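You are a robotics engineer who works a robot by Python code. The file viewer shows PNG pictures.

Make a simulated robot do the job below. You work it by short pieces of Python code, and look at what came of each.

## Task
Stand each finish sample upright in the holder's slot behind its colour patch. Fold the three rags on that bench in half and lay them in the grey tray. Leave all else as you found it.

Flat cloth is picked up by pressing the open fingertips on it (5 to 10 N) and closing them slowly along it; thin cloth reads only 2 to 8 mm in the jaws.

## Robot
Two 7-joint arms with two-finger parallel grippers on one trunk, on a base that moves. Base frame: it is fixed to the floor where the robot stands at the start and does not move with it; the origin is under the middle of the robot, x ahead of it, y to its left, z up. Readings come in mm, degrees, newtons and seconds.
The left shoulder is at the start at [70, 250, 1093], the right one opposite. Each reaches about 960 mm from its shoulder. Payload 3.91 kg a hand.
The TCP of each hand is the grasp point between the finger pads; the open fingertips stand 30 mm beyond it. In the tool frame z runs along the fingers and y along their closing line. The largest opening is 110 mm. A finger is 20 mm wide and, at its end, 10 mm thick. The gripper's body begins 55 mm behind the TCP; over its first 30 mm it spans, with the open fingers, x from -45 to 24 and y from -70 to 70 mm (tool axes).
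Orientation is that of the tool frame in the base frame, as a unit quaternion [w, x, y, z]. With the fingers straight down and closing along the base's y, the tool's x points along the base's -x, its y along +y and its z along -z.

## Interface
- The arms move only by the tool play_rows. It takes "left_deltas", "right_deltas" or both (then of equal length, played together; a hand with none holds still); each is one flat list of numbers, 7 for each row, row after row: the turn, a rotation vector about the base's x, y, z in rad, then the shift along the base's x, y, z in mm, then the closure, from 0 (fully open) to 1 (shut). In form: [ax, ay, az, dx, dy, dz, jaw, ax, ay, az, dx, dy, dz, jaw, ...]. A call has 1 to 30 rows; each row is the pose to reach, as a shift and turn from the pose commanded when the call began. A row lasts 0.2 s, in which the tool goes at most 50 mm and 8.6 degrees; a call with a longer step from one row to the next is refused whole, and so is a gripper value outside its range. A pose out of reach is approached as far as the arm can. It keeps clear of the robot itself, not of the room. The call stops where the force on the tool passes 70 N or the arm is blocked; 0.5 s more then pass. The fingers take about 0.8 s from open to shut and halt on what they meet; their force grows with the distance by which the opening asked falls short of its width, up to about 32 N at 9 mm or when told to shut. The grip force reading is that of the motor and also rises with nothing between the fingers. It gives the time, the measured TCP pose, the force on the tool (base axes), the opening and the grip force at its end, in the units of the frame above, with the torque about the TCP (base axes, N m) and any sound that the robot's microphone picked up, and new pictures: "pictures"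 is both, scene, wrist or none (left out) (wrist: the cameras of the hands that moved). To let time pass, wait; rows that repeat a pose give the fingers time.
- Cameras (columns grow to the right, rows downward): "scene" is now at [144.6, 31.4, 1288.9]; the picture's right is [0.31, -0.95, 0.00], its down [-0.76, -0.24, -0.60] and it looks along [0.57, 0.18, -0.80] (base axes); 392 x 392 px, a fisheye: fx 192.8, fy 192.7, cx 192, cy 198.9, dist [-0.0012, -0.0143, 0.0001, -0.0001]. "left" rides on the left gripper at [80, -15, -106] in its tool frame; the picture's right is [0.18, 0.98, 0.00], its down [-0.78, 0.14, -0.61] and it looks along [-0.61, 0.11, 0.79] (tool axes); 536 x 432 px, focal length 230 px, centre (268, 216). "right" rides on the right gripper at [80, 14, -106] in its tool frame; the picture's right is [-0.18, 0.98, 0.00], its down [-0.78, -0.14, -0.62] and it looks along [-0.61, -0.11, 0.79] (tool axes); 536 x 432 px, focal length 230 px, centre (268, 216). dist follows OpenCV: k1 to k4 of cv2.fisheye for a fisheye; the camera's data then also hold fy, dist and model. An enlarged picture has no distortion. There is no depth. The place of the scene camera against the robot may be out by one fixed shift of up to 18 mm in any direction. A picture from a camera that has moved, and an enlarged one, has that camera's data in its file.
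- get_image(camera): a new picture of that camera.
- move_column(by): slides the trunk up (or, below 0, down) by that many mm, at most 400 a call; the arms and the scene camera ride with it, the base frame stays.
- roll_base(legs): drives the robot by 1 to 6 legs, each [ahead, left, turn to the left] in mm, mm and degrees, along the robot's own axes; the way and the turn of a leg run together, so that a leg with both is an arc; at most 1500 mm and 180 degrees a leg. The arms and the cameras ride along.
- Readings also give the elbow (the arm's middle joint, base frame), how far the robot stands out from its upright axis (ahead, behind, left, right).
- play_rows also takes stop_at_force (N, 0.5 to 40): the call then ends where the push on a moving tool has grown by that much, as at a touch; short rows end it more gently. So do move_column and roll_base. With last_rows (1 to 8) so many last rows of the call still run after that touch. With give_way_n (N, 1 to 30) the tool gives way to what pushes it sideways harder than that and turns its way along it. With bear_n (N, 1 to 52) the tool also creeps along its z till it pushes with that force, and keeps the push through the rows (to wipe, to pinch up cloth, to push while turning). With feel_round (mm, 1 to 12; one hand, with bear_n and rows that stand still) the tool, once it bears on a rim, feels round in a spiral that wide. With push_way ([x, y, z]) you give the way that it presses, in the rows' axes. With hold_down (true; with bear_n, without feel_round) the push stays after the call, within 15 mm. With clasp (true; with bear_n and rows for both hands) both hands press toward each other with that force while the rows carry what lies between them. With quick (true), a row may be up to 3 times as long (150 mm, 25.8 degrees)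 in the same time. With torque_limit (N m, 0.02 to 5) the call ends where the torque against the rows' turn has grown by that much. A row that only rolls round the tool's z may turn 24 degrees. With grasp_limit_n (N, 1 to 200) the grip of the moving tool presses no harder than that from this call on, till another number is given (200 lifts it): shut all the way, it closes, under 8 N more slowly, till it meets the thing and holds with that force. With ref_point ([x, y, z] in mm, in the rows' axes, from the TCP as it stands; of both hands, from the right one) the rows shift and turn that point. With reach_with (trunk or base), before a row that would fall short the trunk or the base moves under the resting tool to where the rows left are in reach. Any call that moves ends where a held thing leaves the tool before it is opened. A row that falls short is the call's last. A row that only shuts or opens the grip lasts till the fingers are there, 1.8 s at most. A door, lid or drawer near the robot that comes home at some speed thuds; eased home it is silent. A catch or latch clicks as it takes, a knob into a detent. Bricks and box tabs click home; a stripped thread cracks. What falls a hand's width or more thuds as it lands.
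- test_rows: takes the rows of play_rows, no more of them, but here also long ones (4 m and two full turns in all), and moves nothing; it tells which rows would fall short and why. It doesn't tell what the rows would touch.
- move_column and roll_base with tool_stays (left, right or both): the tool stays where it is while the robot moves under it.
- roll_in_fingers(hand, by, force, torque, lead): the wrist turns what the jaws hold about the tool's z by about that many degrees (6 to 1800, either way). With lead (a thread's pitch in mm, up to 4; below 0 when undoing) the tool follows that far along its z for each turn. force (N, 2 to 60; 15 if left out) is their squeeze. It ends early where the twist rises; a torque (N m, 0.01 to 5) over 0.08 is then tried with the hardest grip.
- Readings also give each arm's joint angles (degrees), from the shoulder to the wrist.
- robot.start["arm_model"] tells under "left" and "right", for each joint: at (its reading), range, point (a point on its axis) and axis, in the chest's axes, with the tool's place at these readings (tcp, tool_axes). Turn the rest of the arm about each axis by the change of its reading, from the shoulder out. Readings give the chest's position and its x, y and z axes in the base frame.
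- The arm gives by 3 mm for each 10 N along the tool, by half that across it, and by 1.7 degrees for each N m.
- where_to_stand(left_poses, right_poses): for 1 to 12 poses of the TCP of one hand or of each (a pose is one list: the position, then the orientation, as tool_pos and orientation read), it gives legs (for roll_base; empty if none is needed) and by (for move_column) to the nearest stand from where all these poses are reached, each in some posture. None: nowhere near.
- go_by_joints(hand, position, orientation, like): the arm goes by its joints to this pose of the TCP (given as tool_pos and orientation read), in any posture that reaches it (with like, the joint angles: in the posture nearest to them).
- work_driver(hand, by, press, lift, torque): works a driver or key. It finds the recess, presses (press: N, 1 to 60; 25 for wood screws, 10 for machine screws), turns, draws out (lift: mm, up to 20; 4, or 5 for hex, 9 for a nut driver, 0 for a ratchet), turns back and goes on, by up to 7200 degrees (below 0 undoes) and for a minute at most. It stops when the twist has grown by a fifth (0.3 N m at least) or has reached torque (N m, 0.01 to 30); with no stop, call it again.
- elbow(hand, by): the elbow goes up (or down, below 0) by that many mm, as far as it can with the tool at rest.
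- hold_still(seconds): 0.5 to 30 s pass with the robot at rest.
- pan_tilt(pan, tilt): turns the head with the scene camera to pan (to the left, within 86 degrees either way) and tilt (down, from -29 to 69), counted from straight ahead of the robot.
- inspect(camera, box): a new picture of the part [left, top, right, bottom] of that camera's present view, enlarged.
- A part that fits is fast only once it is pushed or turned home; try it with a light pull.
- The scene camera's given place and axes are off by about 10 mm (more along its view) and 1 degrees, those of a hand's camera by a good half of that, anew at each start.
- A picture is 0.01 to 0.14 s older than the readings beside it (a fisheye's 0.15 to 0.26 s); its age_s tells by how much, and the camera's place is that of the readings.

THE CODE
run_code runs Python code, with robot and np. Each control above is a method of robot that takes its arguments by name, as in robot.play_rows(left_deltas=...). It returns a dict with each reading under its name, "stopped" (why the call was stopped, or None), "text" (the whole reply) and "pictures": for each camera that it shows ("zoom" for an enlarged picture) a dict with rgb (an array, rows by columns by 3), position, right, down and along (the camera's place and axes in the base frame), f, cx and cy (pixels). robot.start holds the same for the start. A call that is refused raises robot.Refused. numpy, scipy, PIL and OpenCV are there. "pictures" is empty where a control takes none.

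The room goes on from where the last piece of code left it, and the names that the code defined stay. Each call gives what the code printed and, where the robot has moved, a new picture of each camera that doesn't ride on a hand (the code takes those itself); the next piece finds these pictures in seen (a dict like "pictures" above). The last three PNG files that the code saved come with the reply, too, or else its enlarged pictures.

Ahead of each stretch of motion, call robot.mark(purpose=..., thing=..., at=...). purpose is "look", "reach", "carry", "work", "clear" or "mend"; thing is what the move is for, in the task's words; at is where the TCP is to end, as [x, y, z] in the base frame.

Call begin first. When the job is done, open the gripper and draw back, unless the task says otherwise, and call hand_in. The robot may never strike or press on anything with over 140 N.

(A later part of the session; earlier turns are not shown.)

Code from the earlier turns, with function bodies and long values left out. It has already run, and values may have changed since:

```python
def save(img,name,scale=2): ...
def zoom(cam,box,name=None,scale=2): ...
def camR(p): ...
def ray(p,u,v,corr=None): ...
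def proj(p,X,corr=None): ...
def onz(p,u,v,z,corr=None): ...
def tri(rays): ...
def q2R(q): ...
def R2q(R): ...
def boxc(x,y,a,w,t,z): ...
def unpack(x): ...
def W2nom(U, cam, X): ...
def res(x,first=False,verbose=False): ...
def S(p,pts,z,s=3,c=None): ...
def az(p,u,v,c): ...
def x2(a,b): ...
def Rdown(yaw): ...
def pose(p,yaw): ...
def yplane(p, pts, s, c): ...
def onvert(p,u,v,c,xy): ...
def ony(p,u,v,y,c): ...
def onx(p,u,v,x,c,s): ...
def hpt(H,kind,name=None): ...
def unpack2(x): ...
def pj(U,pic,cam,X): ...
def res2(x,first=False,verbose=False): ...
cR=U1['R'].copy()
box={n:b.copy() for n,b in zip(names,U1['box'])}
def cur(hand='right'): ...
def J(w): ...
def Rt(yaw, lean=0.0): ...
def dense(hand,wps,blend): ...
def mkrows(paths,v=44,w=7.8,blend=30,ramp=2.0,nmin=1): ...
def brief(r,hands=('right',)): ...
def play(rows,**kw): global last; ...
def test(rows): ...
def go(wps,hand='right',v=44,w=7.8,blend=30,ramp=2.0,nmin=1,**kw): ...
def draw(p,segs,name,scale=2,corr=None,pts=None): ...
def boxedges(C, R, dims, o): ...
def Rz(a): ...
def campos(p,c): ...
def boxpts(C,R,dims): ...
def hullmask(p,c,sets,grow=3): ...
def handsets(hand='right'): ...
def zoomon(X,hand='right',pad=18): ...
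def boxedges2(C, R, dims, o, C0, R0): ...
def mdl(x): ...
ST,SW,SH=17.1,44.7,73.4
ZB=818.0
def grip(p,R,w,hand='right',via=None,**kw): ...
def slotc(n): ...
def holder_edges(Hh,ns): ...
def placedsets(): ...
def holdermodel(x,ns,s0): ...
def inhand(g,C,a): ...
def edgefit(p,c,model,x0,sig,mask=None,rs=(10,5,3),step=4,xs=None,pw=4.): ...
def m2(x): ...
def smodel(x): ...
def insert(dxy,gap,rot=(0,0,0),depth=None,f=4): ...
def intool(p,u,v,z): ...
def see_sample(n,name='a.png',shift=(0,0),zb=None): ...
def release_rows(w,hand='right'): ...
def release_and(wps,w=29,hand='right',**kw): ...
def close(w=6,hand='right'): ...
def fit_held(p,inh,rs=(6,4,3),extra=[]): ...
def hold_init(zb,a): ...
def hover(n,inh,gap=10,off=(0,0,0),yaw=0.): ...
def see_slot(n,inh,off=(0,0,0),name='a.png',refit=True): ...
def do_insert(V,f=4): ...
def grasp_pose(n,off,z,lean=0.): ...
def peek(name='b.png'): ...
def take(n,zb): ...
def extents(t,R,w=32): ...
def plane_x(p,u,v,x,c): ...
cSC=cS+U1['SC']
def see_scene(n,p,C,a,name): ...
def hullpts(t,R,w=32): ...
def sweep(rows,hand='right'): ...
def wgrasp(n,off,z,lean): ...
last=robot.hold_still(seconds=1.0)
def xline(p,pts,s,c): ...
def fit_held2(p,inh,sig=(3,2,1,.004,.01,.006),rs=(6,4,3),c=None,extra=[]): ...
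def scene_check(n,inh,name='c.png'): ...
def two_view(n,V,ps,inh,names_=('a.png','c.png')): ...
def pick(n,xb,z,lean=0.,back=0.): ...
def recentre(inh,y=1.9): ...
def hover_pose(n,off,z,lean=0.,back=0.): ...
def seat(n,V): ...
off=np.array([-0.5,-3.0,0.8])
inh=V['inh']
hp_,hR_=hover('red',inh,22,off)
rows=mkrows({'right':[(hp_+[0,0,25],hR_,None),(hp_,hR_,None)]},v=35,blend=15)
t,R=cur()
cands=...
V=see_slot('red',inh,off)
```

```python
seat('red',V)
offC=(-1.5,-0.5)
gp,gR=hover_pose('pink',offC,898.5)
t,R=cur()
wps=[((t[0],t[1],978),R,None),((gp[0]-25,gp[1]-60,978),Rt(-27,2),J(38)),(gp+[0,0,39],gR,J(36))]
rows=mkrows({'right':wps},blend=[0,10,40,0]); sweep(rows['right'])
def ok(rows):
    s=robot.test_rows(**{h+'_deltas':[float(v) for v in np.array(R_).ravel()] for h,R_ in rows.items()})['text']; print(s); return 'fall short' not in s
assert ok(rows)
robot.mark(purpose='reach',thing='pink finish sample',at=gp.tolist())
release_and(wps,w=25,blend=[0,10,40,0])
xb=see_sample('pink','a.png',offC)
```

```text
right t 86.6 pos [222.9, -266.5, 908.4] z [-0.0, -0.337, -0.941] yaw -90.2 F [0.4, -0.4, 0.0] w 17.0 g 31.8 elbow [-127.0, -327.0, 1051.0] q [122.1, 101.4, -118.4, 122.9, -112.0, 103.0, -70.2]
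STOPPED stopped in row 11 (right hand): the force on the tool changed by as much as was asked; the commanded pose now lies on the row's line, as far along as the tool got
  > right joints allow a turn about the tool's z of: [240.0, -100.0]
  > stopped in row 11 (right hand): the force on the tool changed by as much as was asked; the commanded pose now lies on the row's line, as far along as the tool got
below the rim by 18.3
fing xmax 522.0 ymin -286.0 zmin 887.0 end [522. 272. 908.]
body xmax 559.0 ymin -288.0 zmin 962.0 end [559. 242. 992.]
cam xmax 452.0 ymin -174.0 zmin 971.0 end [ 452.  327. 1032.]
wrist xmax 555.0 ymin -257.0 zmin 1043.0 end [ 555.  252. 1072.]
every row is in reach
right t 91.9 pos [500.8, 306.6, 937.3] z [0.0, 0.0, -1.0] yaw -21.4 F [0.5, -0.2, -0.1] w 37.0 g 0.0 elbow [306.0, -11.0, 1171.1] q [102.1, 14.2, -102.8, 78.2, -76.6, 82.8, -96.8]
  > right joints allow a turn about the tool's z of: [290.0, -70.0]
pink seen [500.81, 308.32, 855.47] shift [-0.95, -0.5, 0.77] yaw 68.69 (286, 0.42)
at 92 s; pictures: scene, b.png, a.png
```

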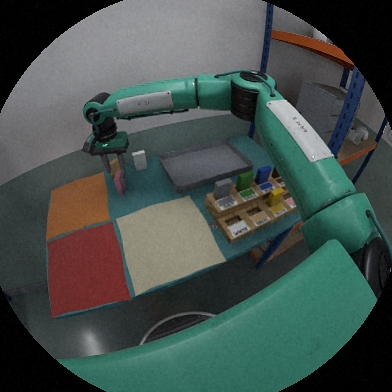

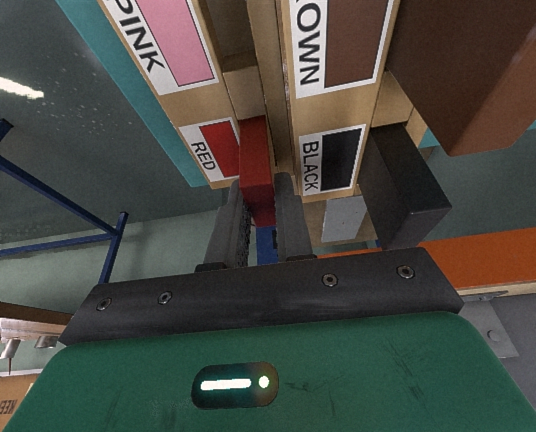

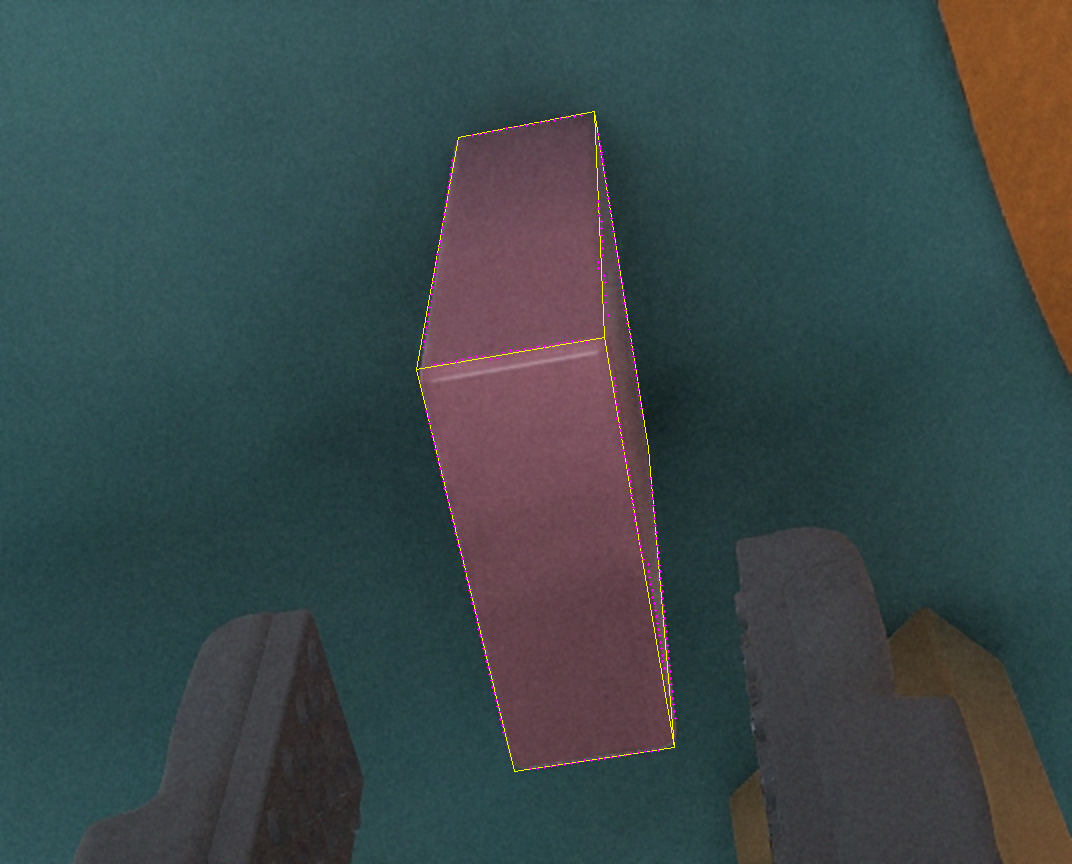

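```python
inh,drop=pick('pink',xb,898.5); inh=recentre(inh)
off=np.array([-0.7,-2.8,0.6])
hp_,hR_=hover('pink',inh,10,off); t,R=cur()
wps=[((t[0]-4,t[1]-3,t[2]+45),R,None),((222,85,914+drop),Rt(-80),None),((hp_[0],hp_[1],914+drop),hR_,None),(hp_,hR_,None)]
rows=mkrows({'right':wps},blend=[0,25,70,14,0]); sweep(rows['right']); assert ok(rows)
robot.mark(purpose='carry',thing='pink finish sample',at=[float(hp_[0]),float(hp_[1]),float(hp_[2]-28)])
play(rows)
V=see_slot('pink',inh,off)
```

```text
right t 93.5 pos [499.8, 306.8, 898.6] z [-0.0, -0.002, -1.0] yaw -21.3 F [0.4, -0.2, 0.1] w 17.0 g 31.9 elbow [310.0, -8.9, 1150.1] q [99.2, 14.0, -104.2, 78.6, -78.9, 80.2, -96.2]
  > right joints allow a turn about the tool's z of: [280.0, -70.0]
held [-0.59, 0.32, -0.03] [-0.07, -0.24, 0.02] (111, 0.32)
[-0.1  1.  43.6]
fing xmax 516.0 ymin -205.0 zmin 879.0 end [ 242. -205.  905.]
body xmax 558.0 ymin -240.0 zmin 964.0 end [ 284. -240.  989.]
cam xmax 451.0 ymin -129.0 zmin 1003.0 end [ 258. -129. 1029.]
wrist xmax 554.0 ymin -249.0 zmin 1044.0 end [ 279. -249. 1070.]
every row is in reach
right t 98.2 pos [222.9, -194.4, 935.2] z [-0.006, -0.0, -1.0] yaw -89.8 F [0.3, -0.1, -0.4] w 17.0 g 31.8 elbow [-117.0, -328.8, 1062.1] q [119.6, 99.6, -110.3, 123.4, -88.9, 100.3, -65.3]
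  > right joints allow a turn about the tool's z of: [230.0, -100.0]
held [0.06, -0.49, -0.03] [-0.01, -0.02, -0.03] (90, 0.18)
holder [-0.78, -2.64, 1.52] [0.02, 0.2, 0.27] (235, 0.07)
slot - sample bottom [0.16, 1.43, -9.54] turn [0.09, 0.25, 0.2]
at 98 s; pictures: scene, b.png, a.png
```

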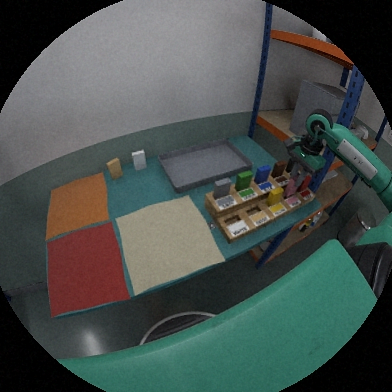

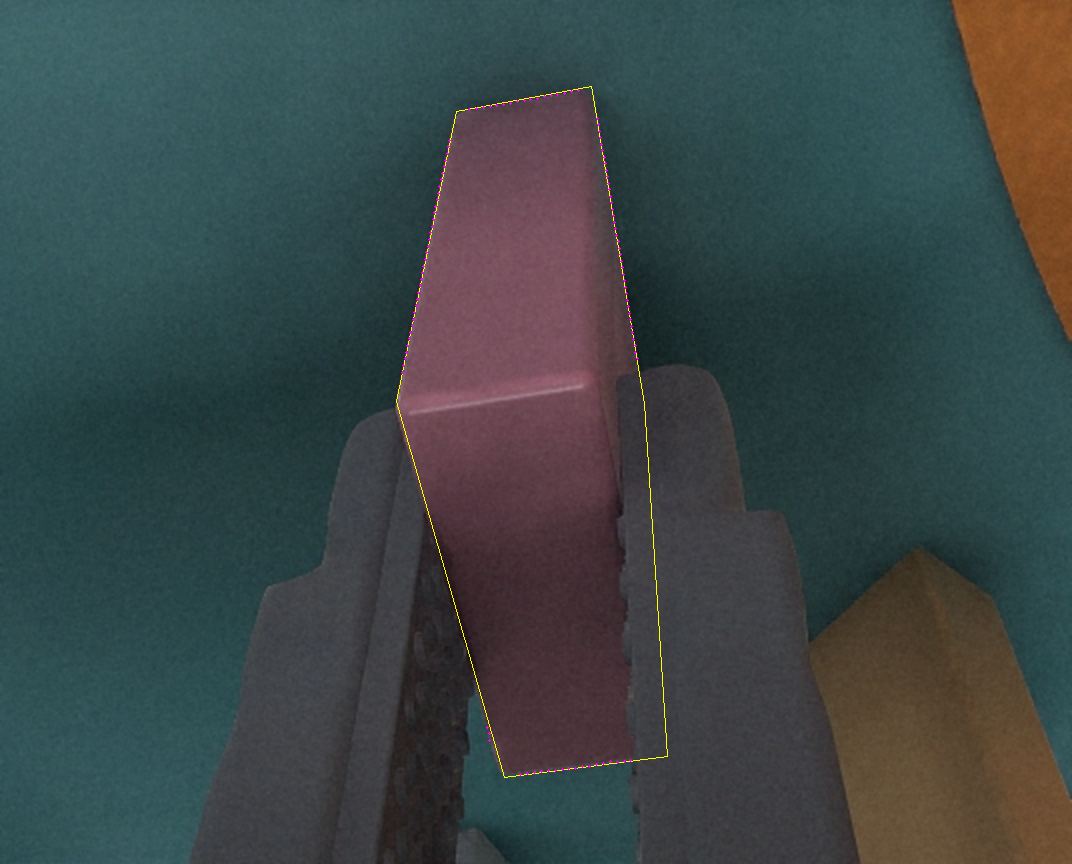

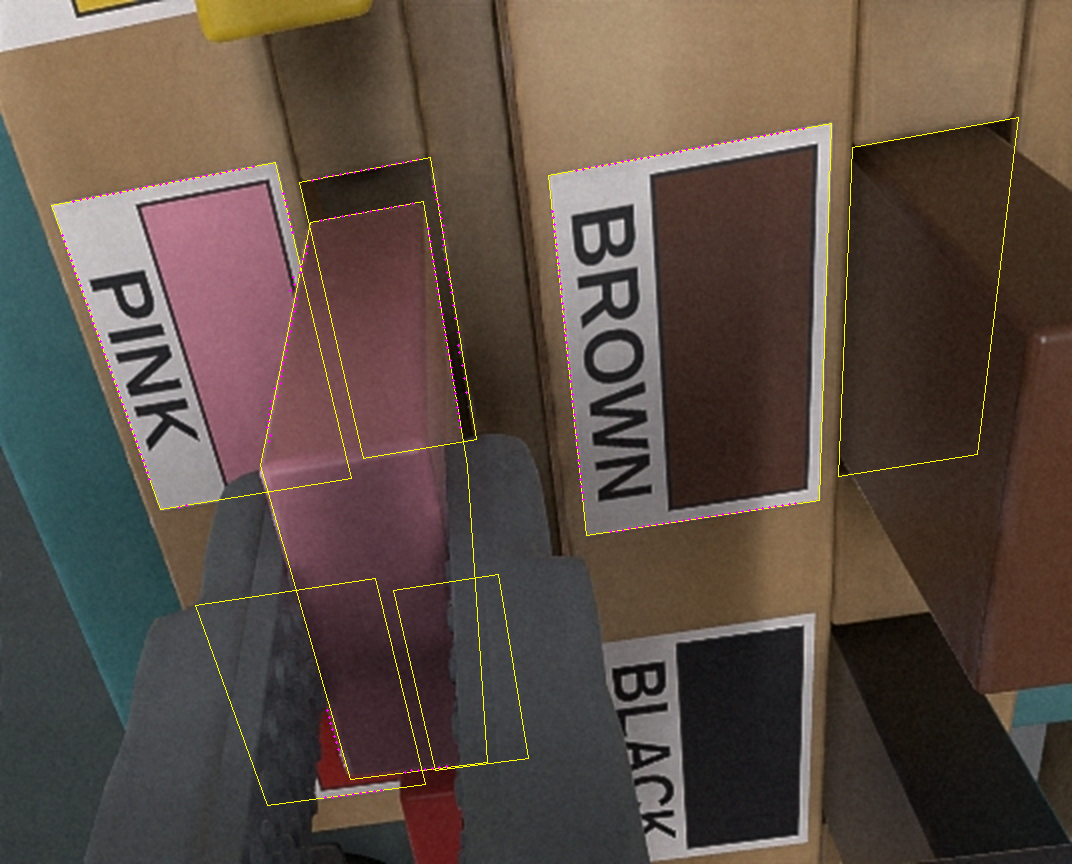

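```python
V['rel'][1]-=.3
seat('pink',V)
offC=(-0.8,-0.6)
gp,gR=wgrasp('beige',offC,890,10); extents(gp,gR,64)
t,R=cur()
wps=[((t[0],t[1],976),R,None),((gp[0]-45,gp[1]-55,976),Rt(12,9),J(64)),(gp+[0,0,47],gR,J(64))]
rows=mkrows({'right':wps},blend=[0,10,40,0]); sweep(rows['right']); assert ok(rows)
robot.mark(purpose='reach',thing='beige finish sample',at=gp.tolist())
release_and(wps,w=25,blend=[0,10,40,0])
xb=see_sample('beige','a.png',offC)
```

```text
right t 101.1 pos [222.9, -192.6, 907.8] z [-0.006, -0.0, -1.0] yaw -89.8 F [0.0, 0.0, -0.4] w 17.0 g 32.1 elbow [-120.9, -328.1, 1056.8] q [120.7, 100.3, -115.9, 123.9, -91.8, 96.8, -65.4]
STOPPED stopped in row 11 (right hand): the force on the tool changed by as much as was asked; the commanded pose now lies on the row's line, as far along as the tool got
  > right joints allow a turn about the tool's z of: [230.0, -100.0]
  > stopped in row 11 (right hand): the force on the tool changed by as much as was asked; the commanded pose now lies on the row's line, as far along as the tool got
below the rim by 17.9
   fing [548.0, 260.0, 859.0] [613.0, 359.0, 946.0]
   body [522.0, 239.0, 940.0] [632.0, 372.0, 1011.0]
   cam [451.0, 261.0, 964.0] [510.0, 314.0, 1014.0]
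   wrist [498.0, 244.0, 1022.0] [608.0, 354.0, 1132.0]
fing xmax 613.0 ymin -204.0 zmin 888.0 end [613. 260. 906.]
body xmax 632.0 ymin -239.0 zmin 973.0 end [632. 239. 987.]
cam xmax 510.0 ymin -128.0 zmin 1011.0 end [ 510.  261. 1011.]
wrist xmax 608.0 ymin -248.0 zmin 1053.0 end [ 608.  244. 1069.]
every row is in reach
right t 106.5 pos [584.5, 310.9, 936.5] z [0.157, 0.061, -0.986] yaw 20.7 F [0.2, 0.0, -0.1] w 64.0 g 0.0 elbow [312.0, 14.9, 1159.0] q [100.4, 10.4, -103.1, 65.2, -81.3, 75.8, -147.0]
  > right joints allow a turn about the tool's z of: [330.0, -20.0]
beige seen [584.04, 313.37, 855.6] shift [-1.97, -0.18, 0.9] yaw 21.51 (264, 0.12)
at 106 s; pictures: scene, b.png, a.png
```

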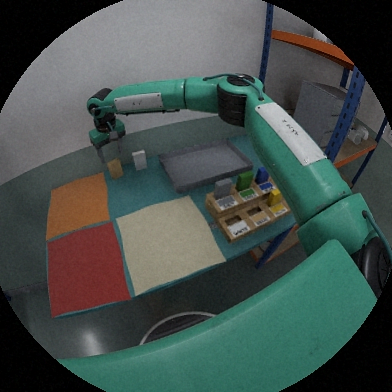

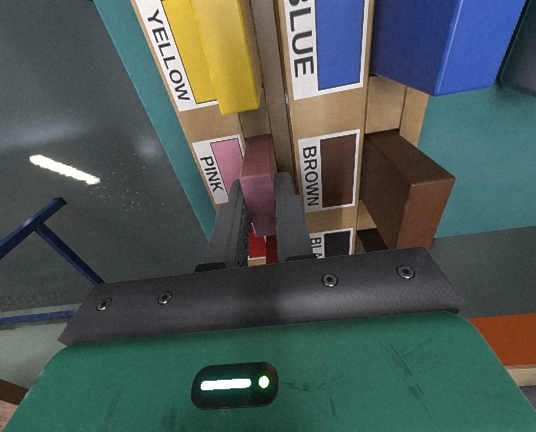

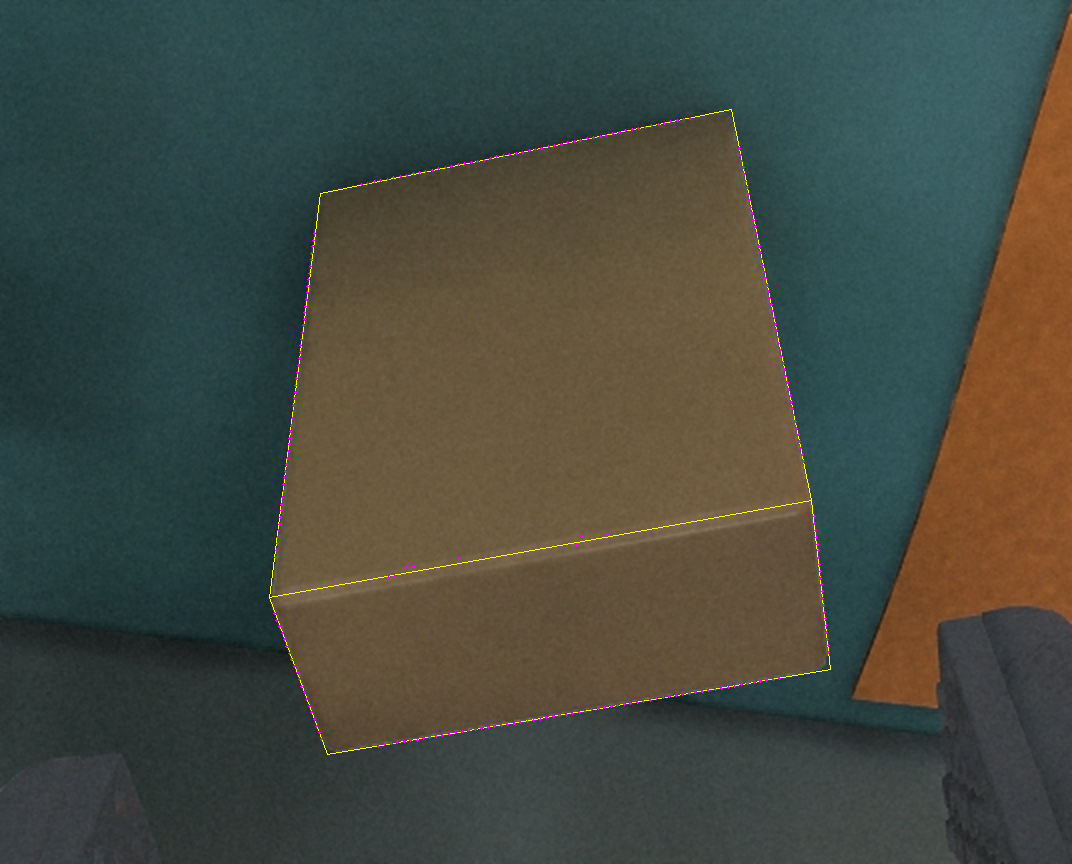

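```python
def pickw(n,xb,lean=10):
    box[n]=np.array([xb[0],xb[1],xb[3]]); gp,gR=wgrasp(n,(0,0),890,lean)
    grip(gp,gR,33); assert 42<last['right_width']<47
    t,R=cur(); a=np.arctan2(-R[0,1],R[1,1]); C=np.array([xb[0],xb[1],ZB+.5+SH/2]); C=C+R[:,1]*(1.2-R[:,1]@(C-t))
    inh=inhand((t,R),C,a); pc=zoomon(boxpts(C,Rz(a),(ST,SW,SH)),pad=12)
    inh,segs,pts=fit_held2(pc,inh); draw(pc,segs,'b.png',2,cR,pts); print(inh[0],(t+R@inh[0])-[0,0,SH/2]); del box[n]
    return inh,t[2]-ZB-.5
inh,drop=pickw('beige',xb)
off=np.array([-1.2,-0.8,1.2])
hp_,hR_=hover('beige',inh,9,off); t,R=cur()
wps=[((t[0]-14,t[1]-8,t[2]+42),R,None),((hp_[0]-4,105,892+drop),hR_,None),((hp_[0],hp_[1],872+drop),hR_,None),(hp_,hR_,None)]
rows=mkrows({'right':wps},blend=[0,25,55,10,0]); sweep(rows['right']); assert ok(rows)
robot.mark(purpose='carry',thing='beige finish sample',at=[float(hp_[0]),float(hp_[1]),float(hp_[2]-27)])
play(rows)
V=see_slot('beige',inh,off)
ps=scene_check('beige',inh)
```

```text
right t 108.2 pos [582.4, 310.7, 889.9] z [0.162, 0.064, -0.985] yaw 21.8 F [-0.3, -0.2, 0.5] w 45.1 g 32.0 elbow [315.0, 12.8, 1135.1] q [97.0, 10.7, -104.5, 66.3, -84.0, 72.1, -146.7]
  > right joints allow a turn about the tool's z of: [320.0, -20.0]
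held [0.52, -0.73, -0.69] [0.06, -0.37, -0.01] (211, 0.33)
[ 3.2  0.5 35.4] [585.1 312.2 817.8]
fing xmax 603.0 ymin -69.0 zmin 868.0 end [236. -69. 895.]
body xmax 627.0 ymin -97.0 zmin 949.0 end [256. -97. 976.]
cam xmax 506.0 ymin -41.0 zmin 974.0 end [ 141.  -41. 1001.]
wrist xmax 603.0 ymin -92.0 zmin 1032.0 end [ 244.  -92. 1058.]
right hand would fall short: row 12, 13 (row 12: joint 4 at its end (1 is at the shoulder); short by 11.0 mm and 0.0 degrees; another posture of the arm reaches the last pose; with reach_with the robot looks for a place from which the rows are in reach)
Traceback (most recent call last):
  File "code59", line 13, in <module>
    rows=mkrows({'right':wps},blend=[0,25,55,10,0]); sweep(rows['right']); assert ok(rows)
                                                                                  ~~^^^^^^
AssertionError
at 108 s; pictures: scene, b.png
```

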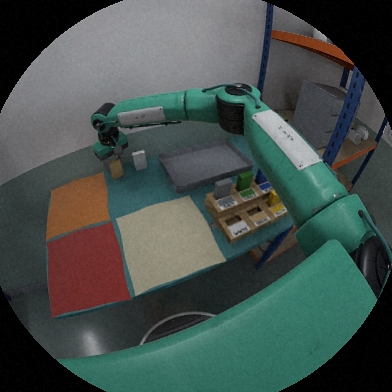

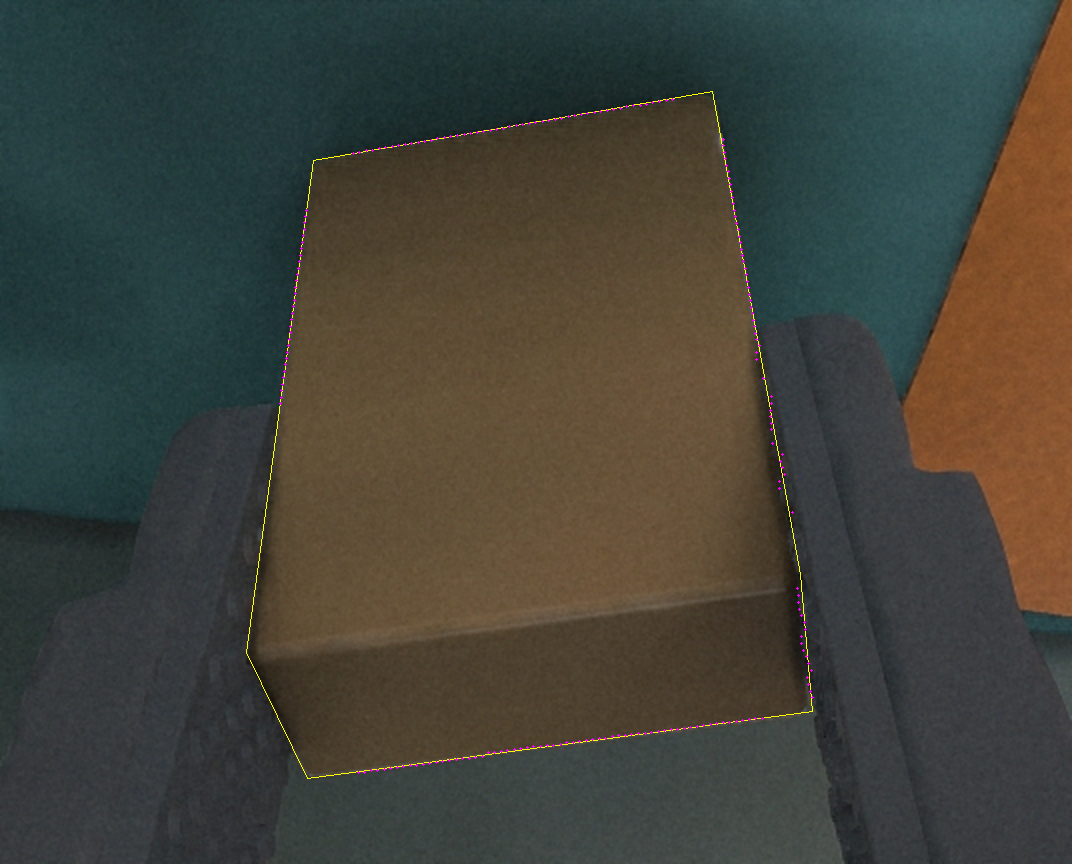

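```python
t,R=cur()
robot.mark(purpose='carry',thing='beige finish sample',at=[float(hp_[0]),float(hp_[1]),float(hp_[2]-27)])
go([((t[0]-14,t[1]-3,t[2]+42),R,None),((420,300,900+drop),Rt(12,10),None)],blend=25)
last=robot.roll_base(legs=[[0,0,-12]]); brief(last,('right','left')); print(last['robot x, y, heading'])
t,R=cur()
hp_,hR_=hover('beige',inh,12,off)
wps=[((hp_[0]-6,110,892+drop),hR_,None),((hp_[0],hp_[1],874+drop),hR_,None),(hp_,hR_,None)]
rows=mkrows({'right':wps},blend=[0,50,10,0]); sweep(rows['right']); print(ok(rows))
```

```text
right t 110.0 pos [419.4, 300.1, 971.4] z [0.172, 0.04, -0.984] yaw 11.8 F [0.4, -0.2, -0.8] w 45.1 g 32.3 elbow [280.0, -61.9, 1213.2] q [109.3, 21.8, -103.1, 102.0, -83.1, 76.5, -113.1]
  > right joints allow a turn about the tool's z of: [310.0, -50.0]
right t 111.3 pos [403.2, 183.7, 971.8] z [0.177, 0.002, -0.984] yaw -0.1 F [0.3, 0.1, -0.6] w 45.1 g 31.6 elbow [192.0, -142.1, 1212.9] q [109.3, 21.7, -103.1, 101.9, -83.1, 76.5, -113.2]
left t 111.3 pos [443.2, 717.3, 1059.8] z [0.003, -0.006, -1.0] yaw -11.7 F [-0.2, 0.0, 0.3] w 110.1 g 0.1 elbow [131.0, 907.9, 1171.0] q [140.2, 76.0, -124.7, 101.1, 103.5, -101.5, 23.3]
[-147.3, 318.6, -12.3]
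fing xmax 408.0 ymin -69.0 zmin 898.0 end [236. -69. 898.]
body xmax 427.0 ymin -97.0 zmin 979.0 end [256. -97. 979.]
cam xmax 312.0 ymin -41.0 zmin 1004.0 end [ 141.  -41. 1004.]
wrist xmax 414.0 ymin -92.0 zmin 1061.0 end [ 244.  -92. 1061.]
every row is in reach
True
at 111 s; pictures: scene
```

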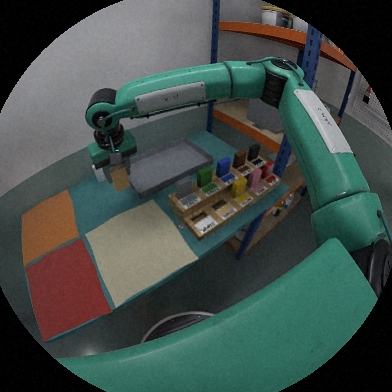

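```python
pq=zoom('scene',[160,165,250,245]); s0=slotc('beige')
mask=hullmask(pq,cSC,placedsets(),4)
xq,pts,q=edgefit(pq,cSC,lambda x:[e for e in holdermodel(x,['white','beige','grey','green','yellow'],s0) if e[2][1]>0],np.r_[0,0,1,0,0,0],[10,10,.1,.002,.002,.01],mask,rs=(10,6,3,2)); print(xq[:3],q)
assert np.hypot(*xq[:2])<7 and q[1]<.4
play(rows)
off=np.array([xq[0]-.4,xq[1]-2.2,1.2])
V=see_slot('beige',inh,off)
ps=scene_check('beige',inh)
```

```text
[0.7 0.6 1. ] (213, 0.12)
right t 114.2 pos [221.9, -37.5, 928.6] z [0.169, 0.0, -0.986] yaw 0.1 F [0.4, 0.0, -0.5] w 45.1 g 31.3 elbow [-43.0, -325.0, 1156.2] q [113.4, 66.1, -111.5, 134.7, -91.4, 77.9, -124.3]
  > right joints allow a turn about the tool's z of: [290.0, -40.0]
held [0.28, 0.13, 0.05] [0.06, 0.12, -0.02] (134, 0.37)
holder [-2.21, -0.8, 0.36] [-0.06, 0.17, 0.19] (240, 0.19)
slot - sample bottom [-1.86, 0.04, -12.42] turn [-0.23, 0.14, 0.19]
at 114 s; pictures: scene, a.png, c.png
```

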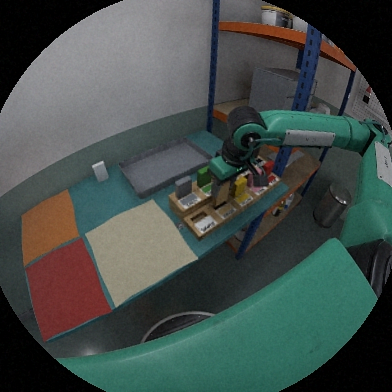

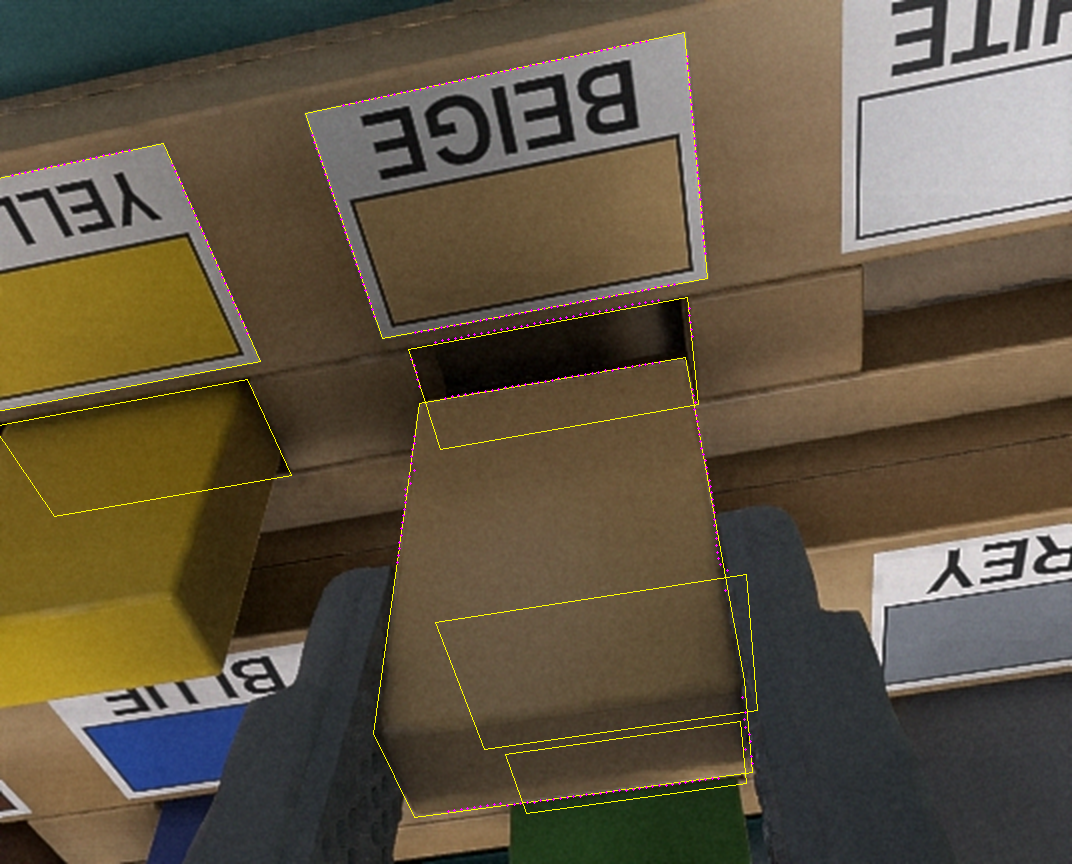

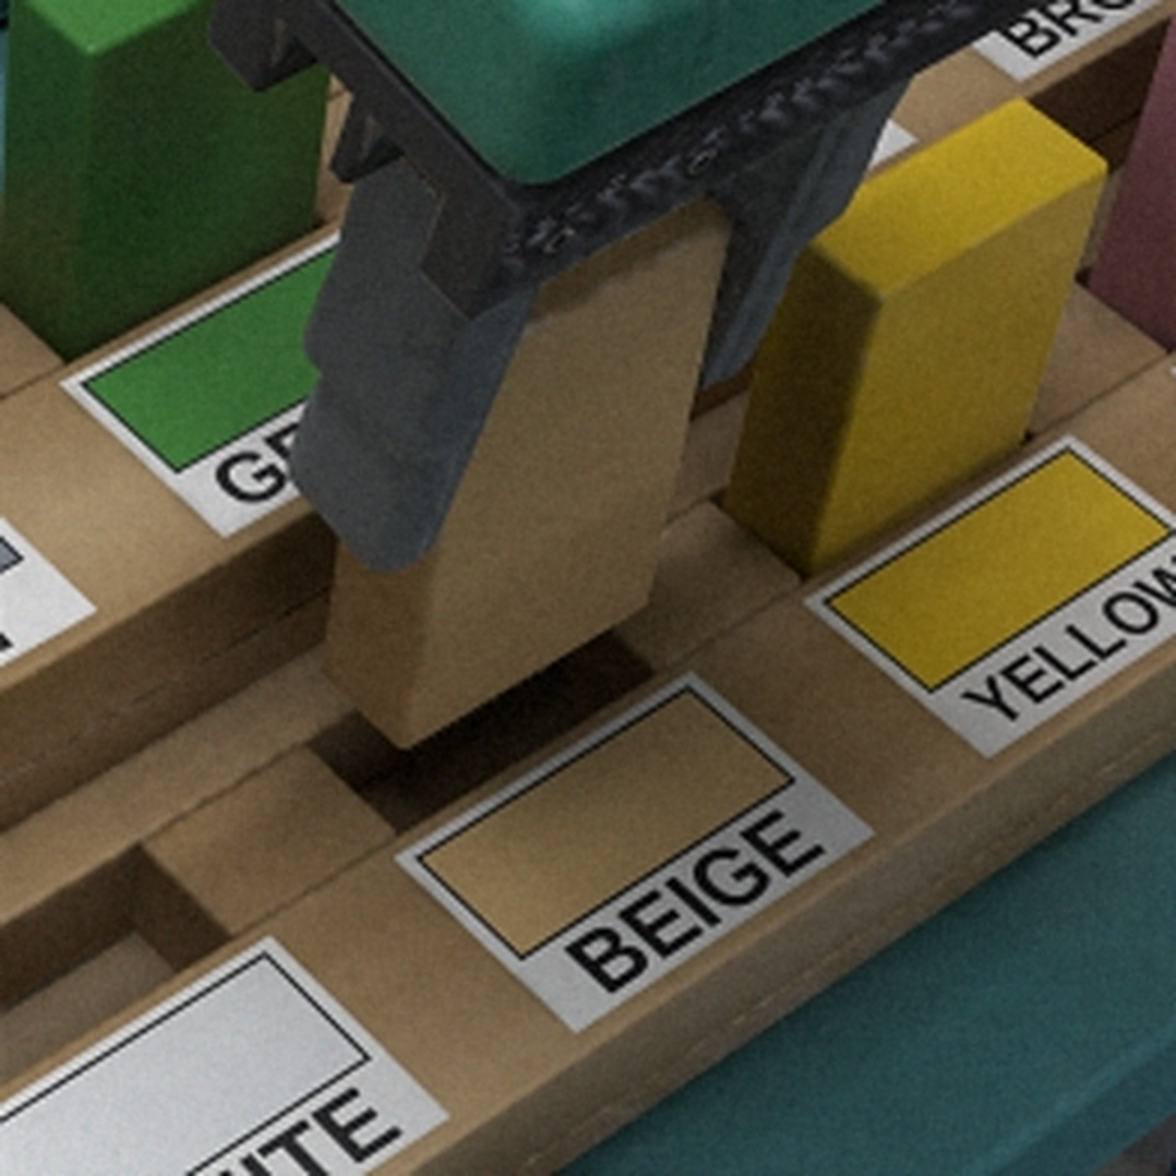

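```python
V2=two_view('beige',V,ps,V['inh'])
```

```text
scene holder [0.7, -0.64, 0.36] (215, 0.09)
shift [-0.25, -0.02, 0.24] [0.21, 0.05, -0.16] (133, 0.22) (54, 0.17) slot - bottom [-1.62, -0.09, -12.65]
at 114 s; pictures: a.png, c.png
```

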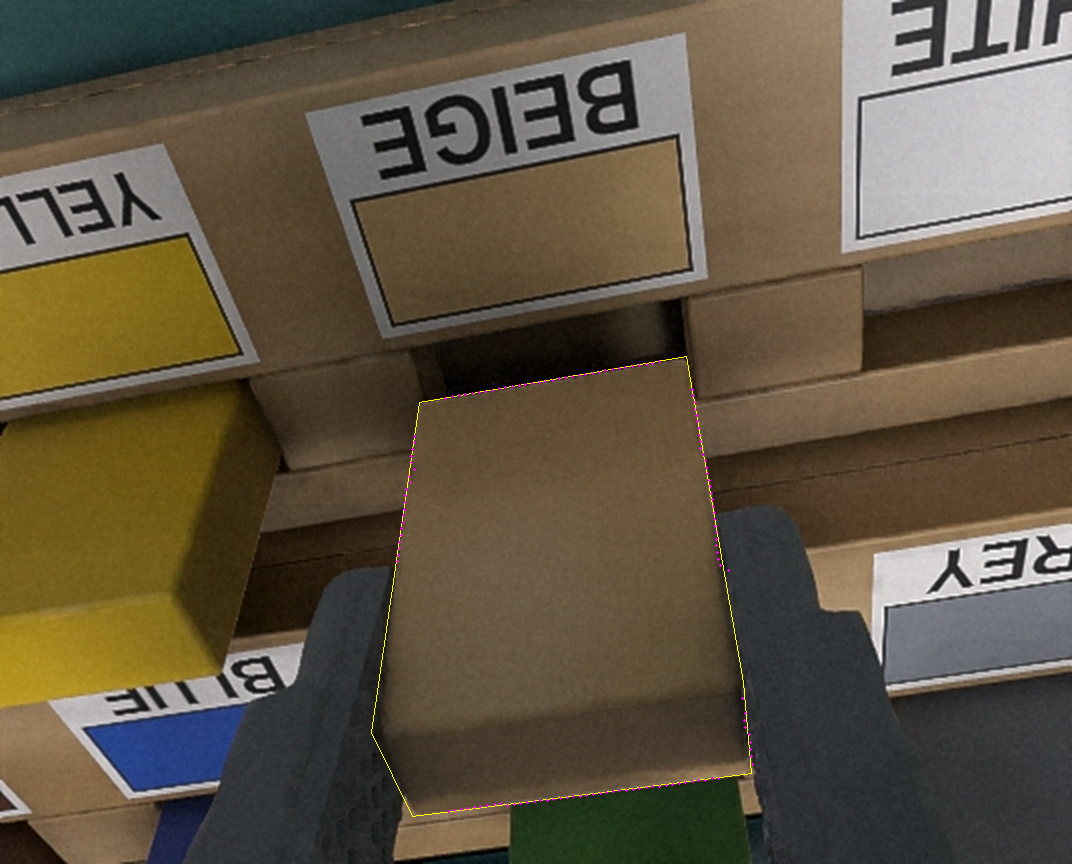

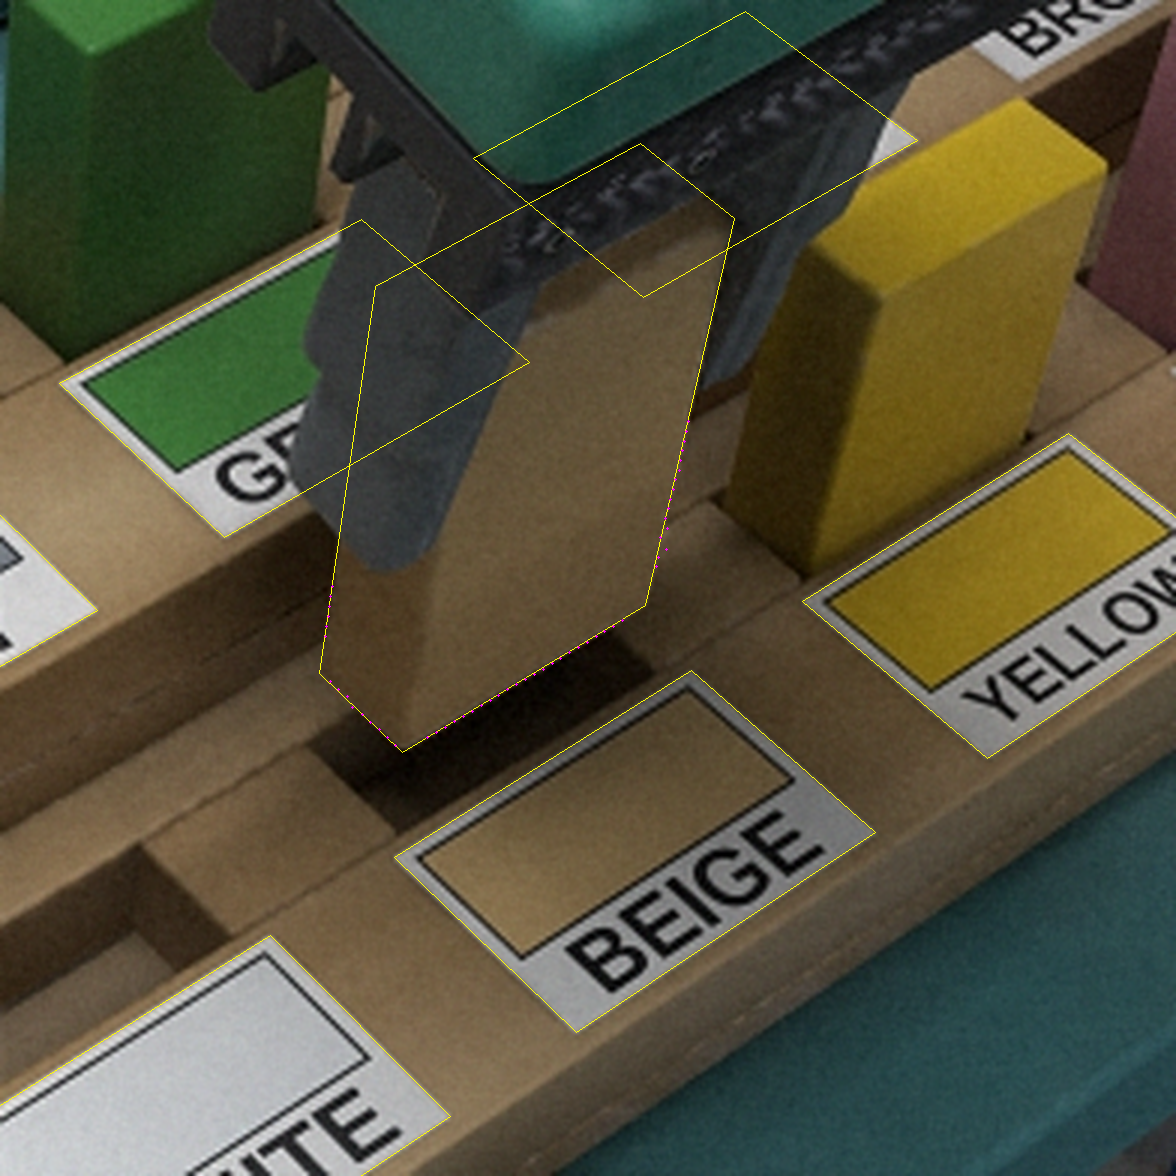

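```python
V2['rel'][0]=-1.7
seat('beige',V2)
offC=(-2.0,-0.3)
gp,gR=wgrasp('white',offC,890,12); extents(gp,gR,64)
t,R=cur()
wps=[((t[0],t[1],978),R,None),((gp[0]-55,gp[1]-38,978),Rt(-2,12),J(64)),(gp+[0,0,47],gR,J(64))]
rows=mkrows({'right':wps},blend=[0,10,40,0]); sweep(rows['right']); assert ok(rows)
robot.mark(purpose='reach',thing='white finish sample',at=gp.tolist())
release_and(wps,w=58,blend=[0,10,40,0])
xb=see_sample('white','a.png',offC)
```

```text
right t 116.9 pos [219.2, -37.8, 899.0] z [0.169, 0.002, -0.986] yaw 0.0 F [0.1, 0.1, -0.8] w 45.1 g 31.6 elbow [-40.7, -327.0, 1144.0] q [109.7, 66.4, -113.0, 135.3, -96.2, 75.5, -123.2]
STOPPED stopped in row 11 (right hand): the force on the tool changed by as much as was asked; the commanded pose now lies on the row's line, as far along as the tool got
  > right joints allow a turn about the tool's z of: [290.0, -50.0]
  > stopped in row 11 (right hand): the force on the tool changed by as much as was asked; the commanded pose now lies on the row's line, as far along as the tool got
below the rim by 17.0
   fing [564.0, 167.0, 858.0] [606.0, 262.0, 946.0]
   body [539.0, 154.0, 938.0] [621.0, 276.0, 1012.0]
   cam [455.0, 213.0, 959.0] [506.0, 253.0, 1011.0]
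   wrist [494.0, 160.0, 1021.0] [604.0, 270.0, 1131.0]
fing xmax 606.0 ymin -69.0 zmin 878.0 end [606. 167. 905.]
body xmax 621.0 ymin -98.0 zmin 959.0 end [621. 154. 985.]
cam xmax 506.0 ymin -42.0 zmin 984.0 end [ 506.  213. 1006.]
wrist xmax 604.0 ymin -93.0 zmin 1041.0 end [ 604.  160. 1068.]
every row is in reach
right t 121.2 pos [588.5, 214.0, 936.0] z [0.205, -0.011, -0.979] yaw -1.9 F [0.4, -0.2, -0.1] w 64.2 g 0.1 elbow [256.0, -14.9, 1155.2] q [99.8, 1.7, -103.5, 57.2, -83.2, 76.0, -135.2]
  > right joints allow a turn about the tool's z of: [310.0, -30.0]
white seen [591.81, 215.84, 855.27] shift [-0.98, 0.14, 0.57] yaw -1.79 (257, 0.25)
at 121 s; pictures: scene, b.png, a.png
```

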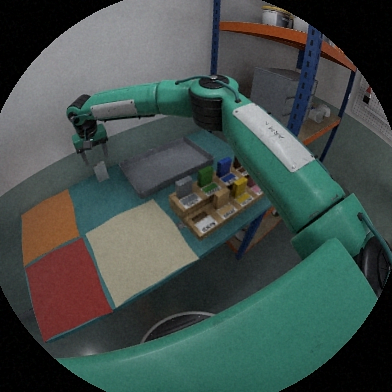

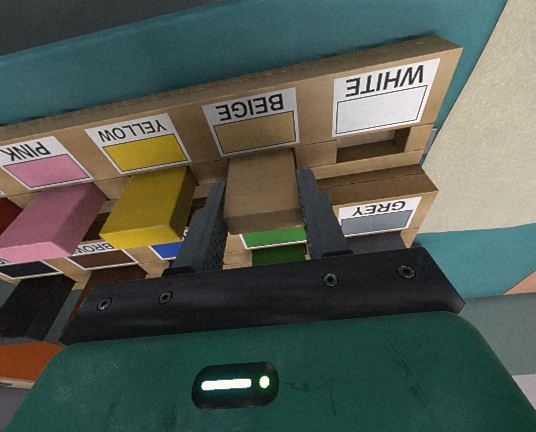

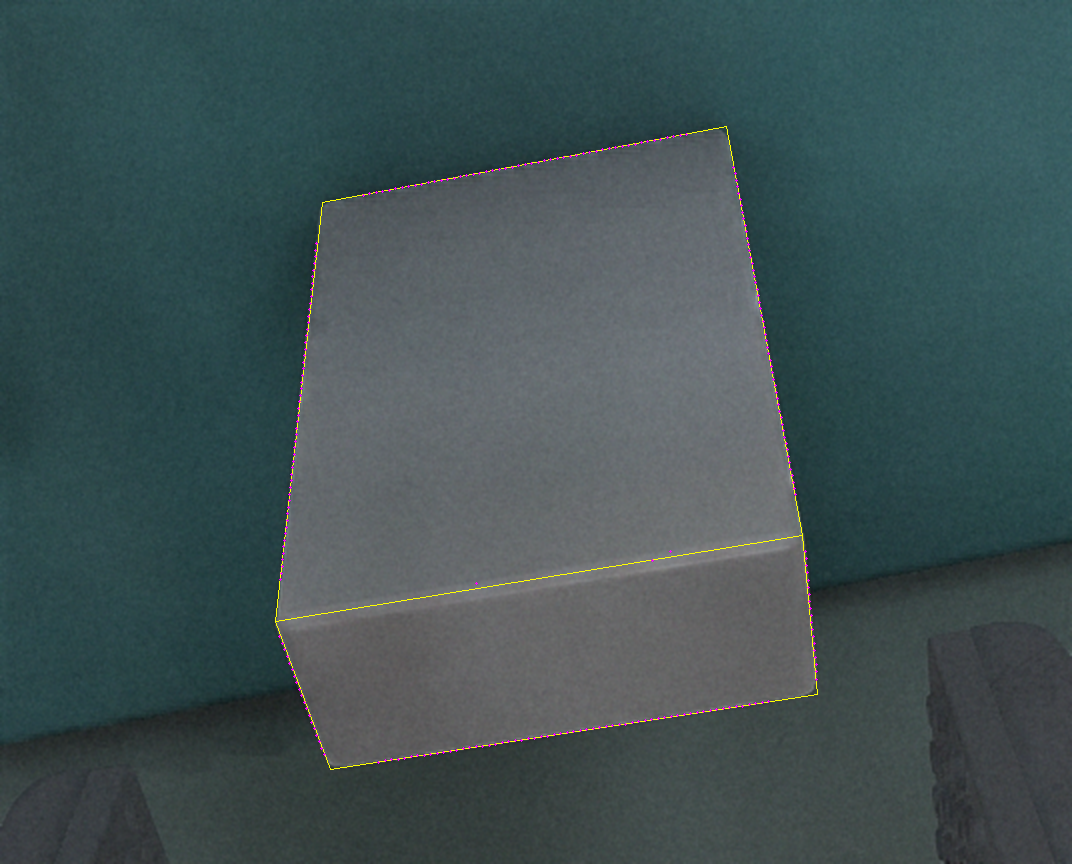

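```python
inh,drop=pickw('white',xb,12)
off=np.array([-2.2,-0.8,0.5])
hp_,hR_=hover('white',inh,9,off); t,R=cur()
wps=[((t[0]-14,t[1]-3,t[2]+42),R,None),((hp_[0]-4,135,888+drop),hR_,None),((hp_[0],hp_[1],872+drop),hR_,None),(hp_,hR_,None)]
rows=mkrows({'right':wps},blend=[0,25,45,10,0]); sweep(rows['right']); assert ok(rows)
robot.mark(purpose='carry',thing='white finish sample',at=[float(hp_[0]),float(hp_[1]),float(hp_[2]-27)])
play(rows)
V=see_slot('white',inh,off,name='b.png')
ps=scene_check('white',inh,None)
V2=two_view('white',V,ps,V['inh'])
```

```text
right t 122.8 pos [589.6, 214.1, 890.0] z [0.207, -0.007, -0.978] yaw -1.8 F [0.2, 0.1, 0.2] w 45.3 g 31.5 elbow [258.9, -15.0, 1130.8] q [96.3, 1.6, -104.8, 57.2, -85.3, 72.5, -134.4]
  > right joints allow a turn about the tool's z of: [310.0, -30.0]
held [0.11, -0.58, -0.43] [0.18, -0.13, -0.08] (212, 0.21)
[ 5.1  0.6 34.9] [591.9 214.6 818.1]
fing xmax 603.0 ymin 9.0 zmin 869.0 end [237.   9. 894.]
body xmax 619.0 ymin -20.0 zmin 949.0 end [253. -20. 974.]
cam xmax 504.0 ymin 36.0 zmin 970.0 end [138.  36. 995.]
wrist xmax 602.0 ymin -14.0 zmin 1031.0 end [ 237.  -14. 1056.]
every row is in reach
right t 126.8 pos [221.3, 40.0, 924.7] z [0.207, -0.004, -0.978] yaw -0.3 F [0.2, -0.1, -0.6] w 45.3 g 31.9 elbow [34.0, -292.9, 1184.0] q [113.0, 53.5, -111.2, 138.5, -94.7, 74.6, -107.3]
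  > right joints allow a turn about the tool's z of: [280.0, -60.0]
held [-0.05, 0.27, 0.03] [0.05, 0.03, -0.01] (135, 0.15)
holder [-2.27, -1.42, 0.63] [-0.08, 0.2, 0.16] (237, 0.19)
slot - sample bottom [-0.6, -0.71, -8.4] turn [-0.15, 0.29, 0.59]
scene holder [0.36, -0.52, 0.63] (131, 0.07)
shift [-0.21, 0.01, 0.19] [0.32, -0.05, 0.04] (136, 0.11) (54, 0.1) slot - bottom [-0.45, -0.94, -8.58]
at 127 s; pictures: scene, b.png, a.png, c.png
```

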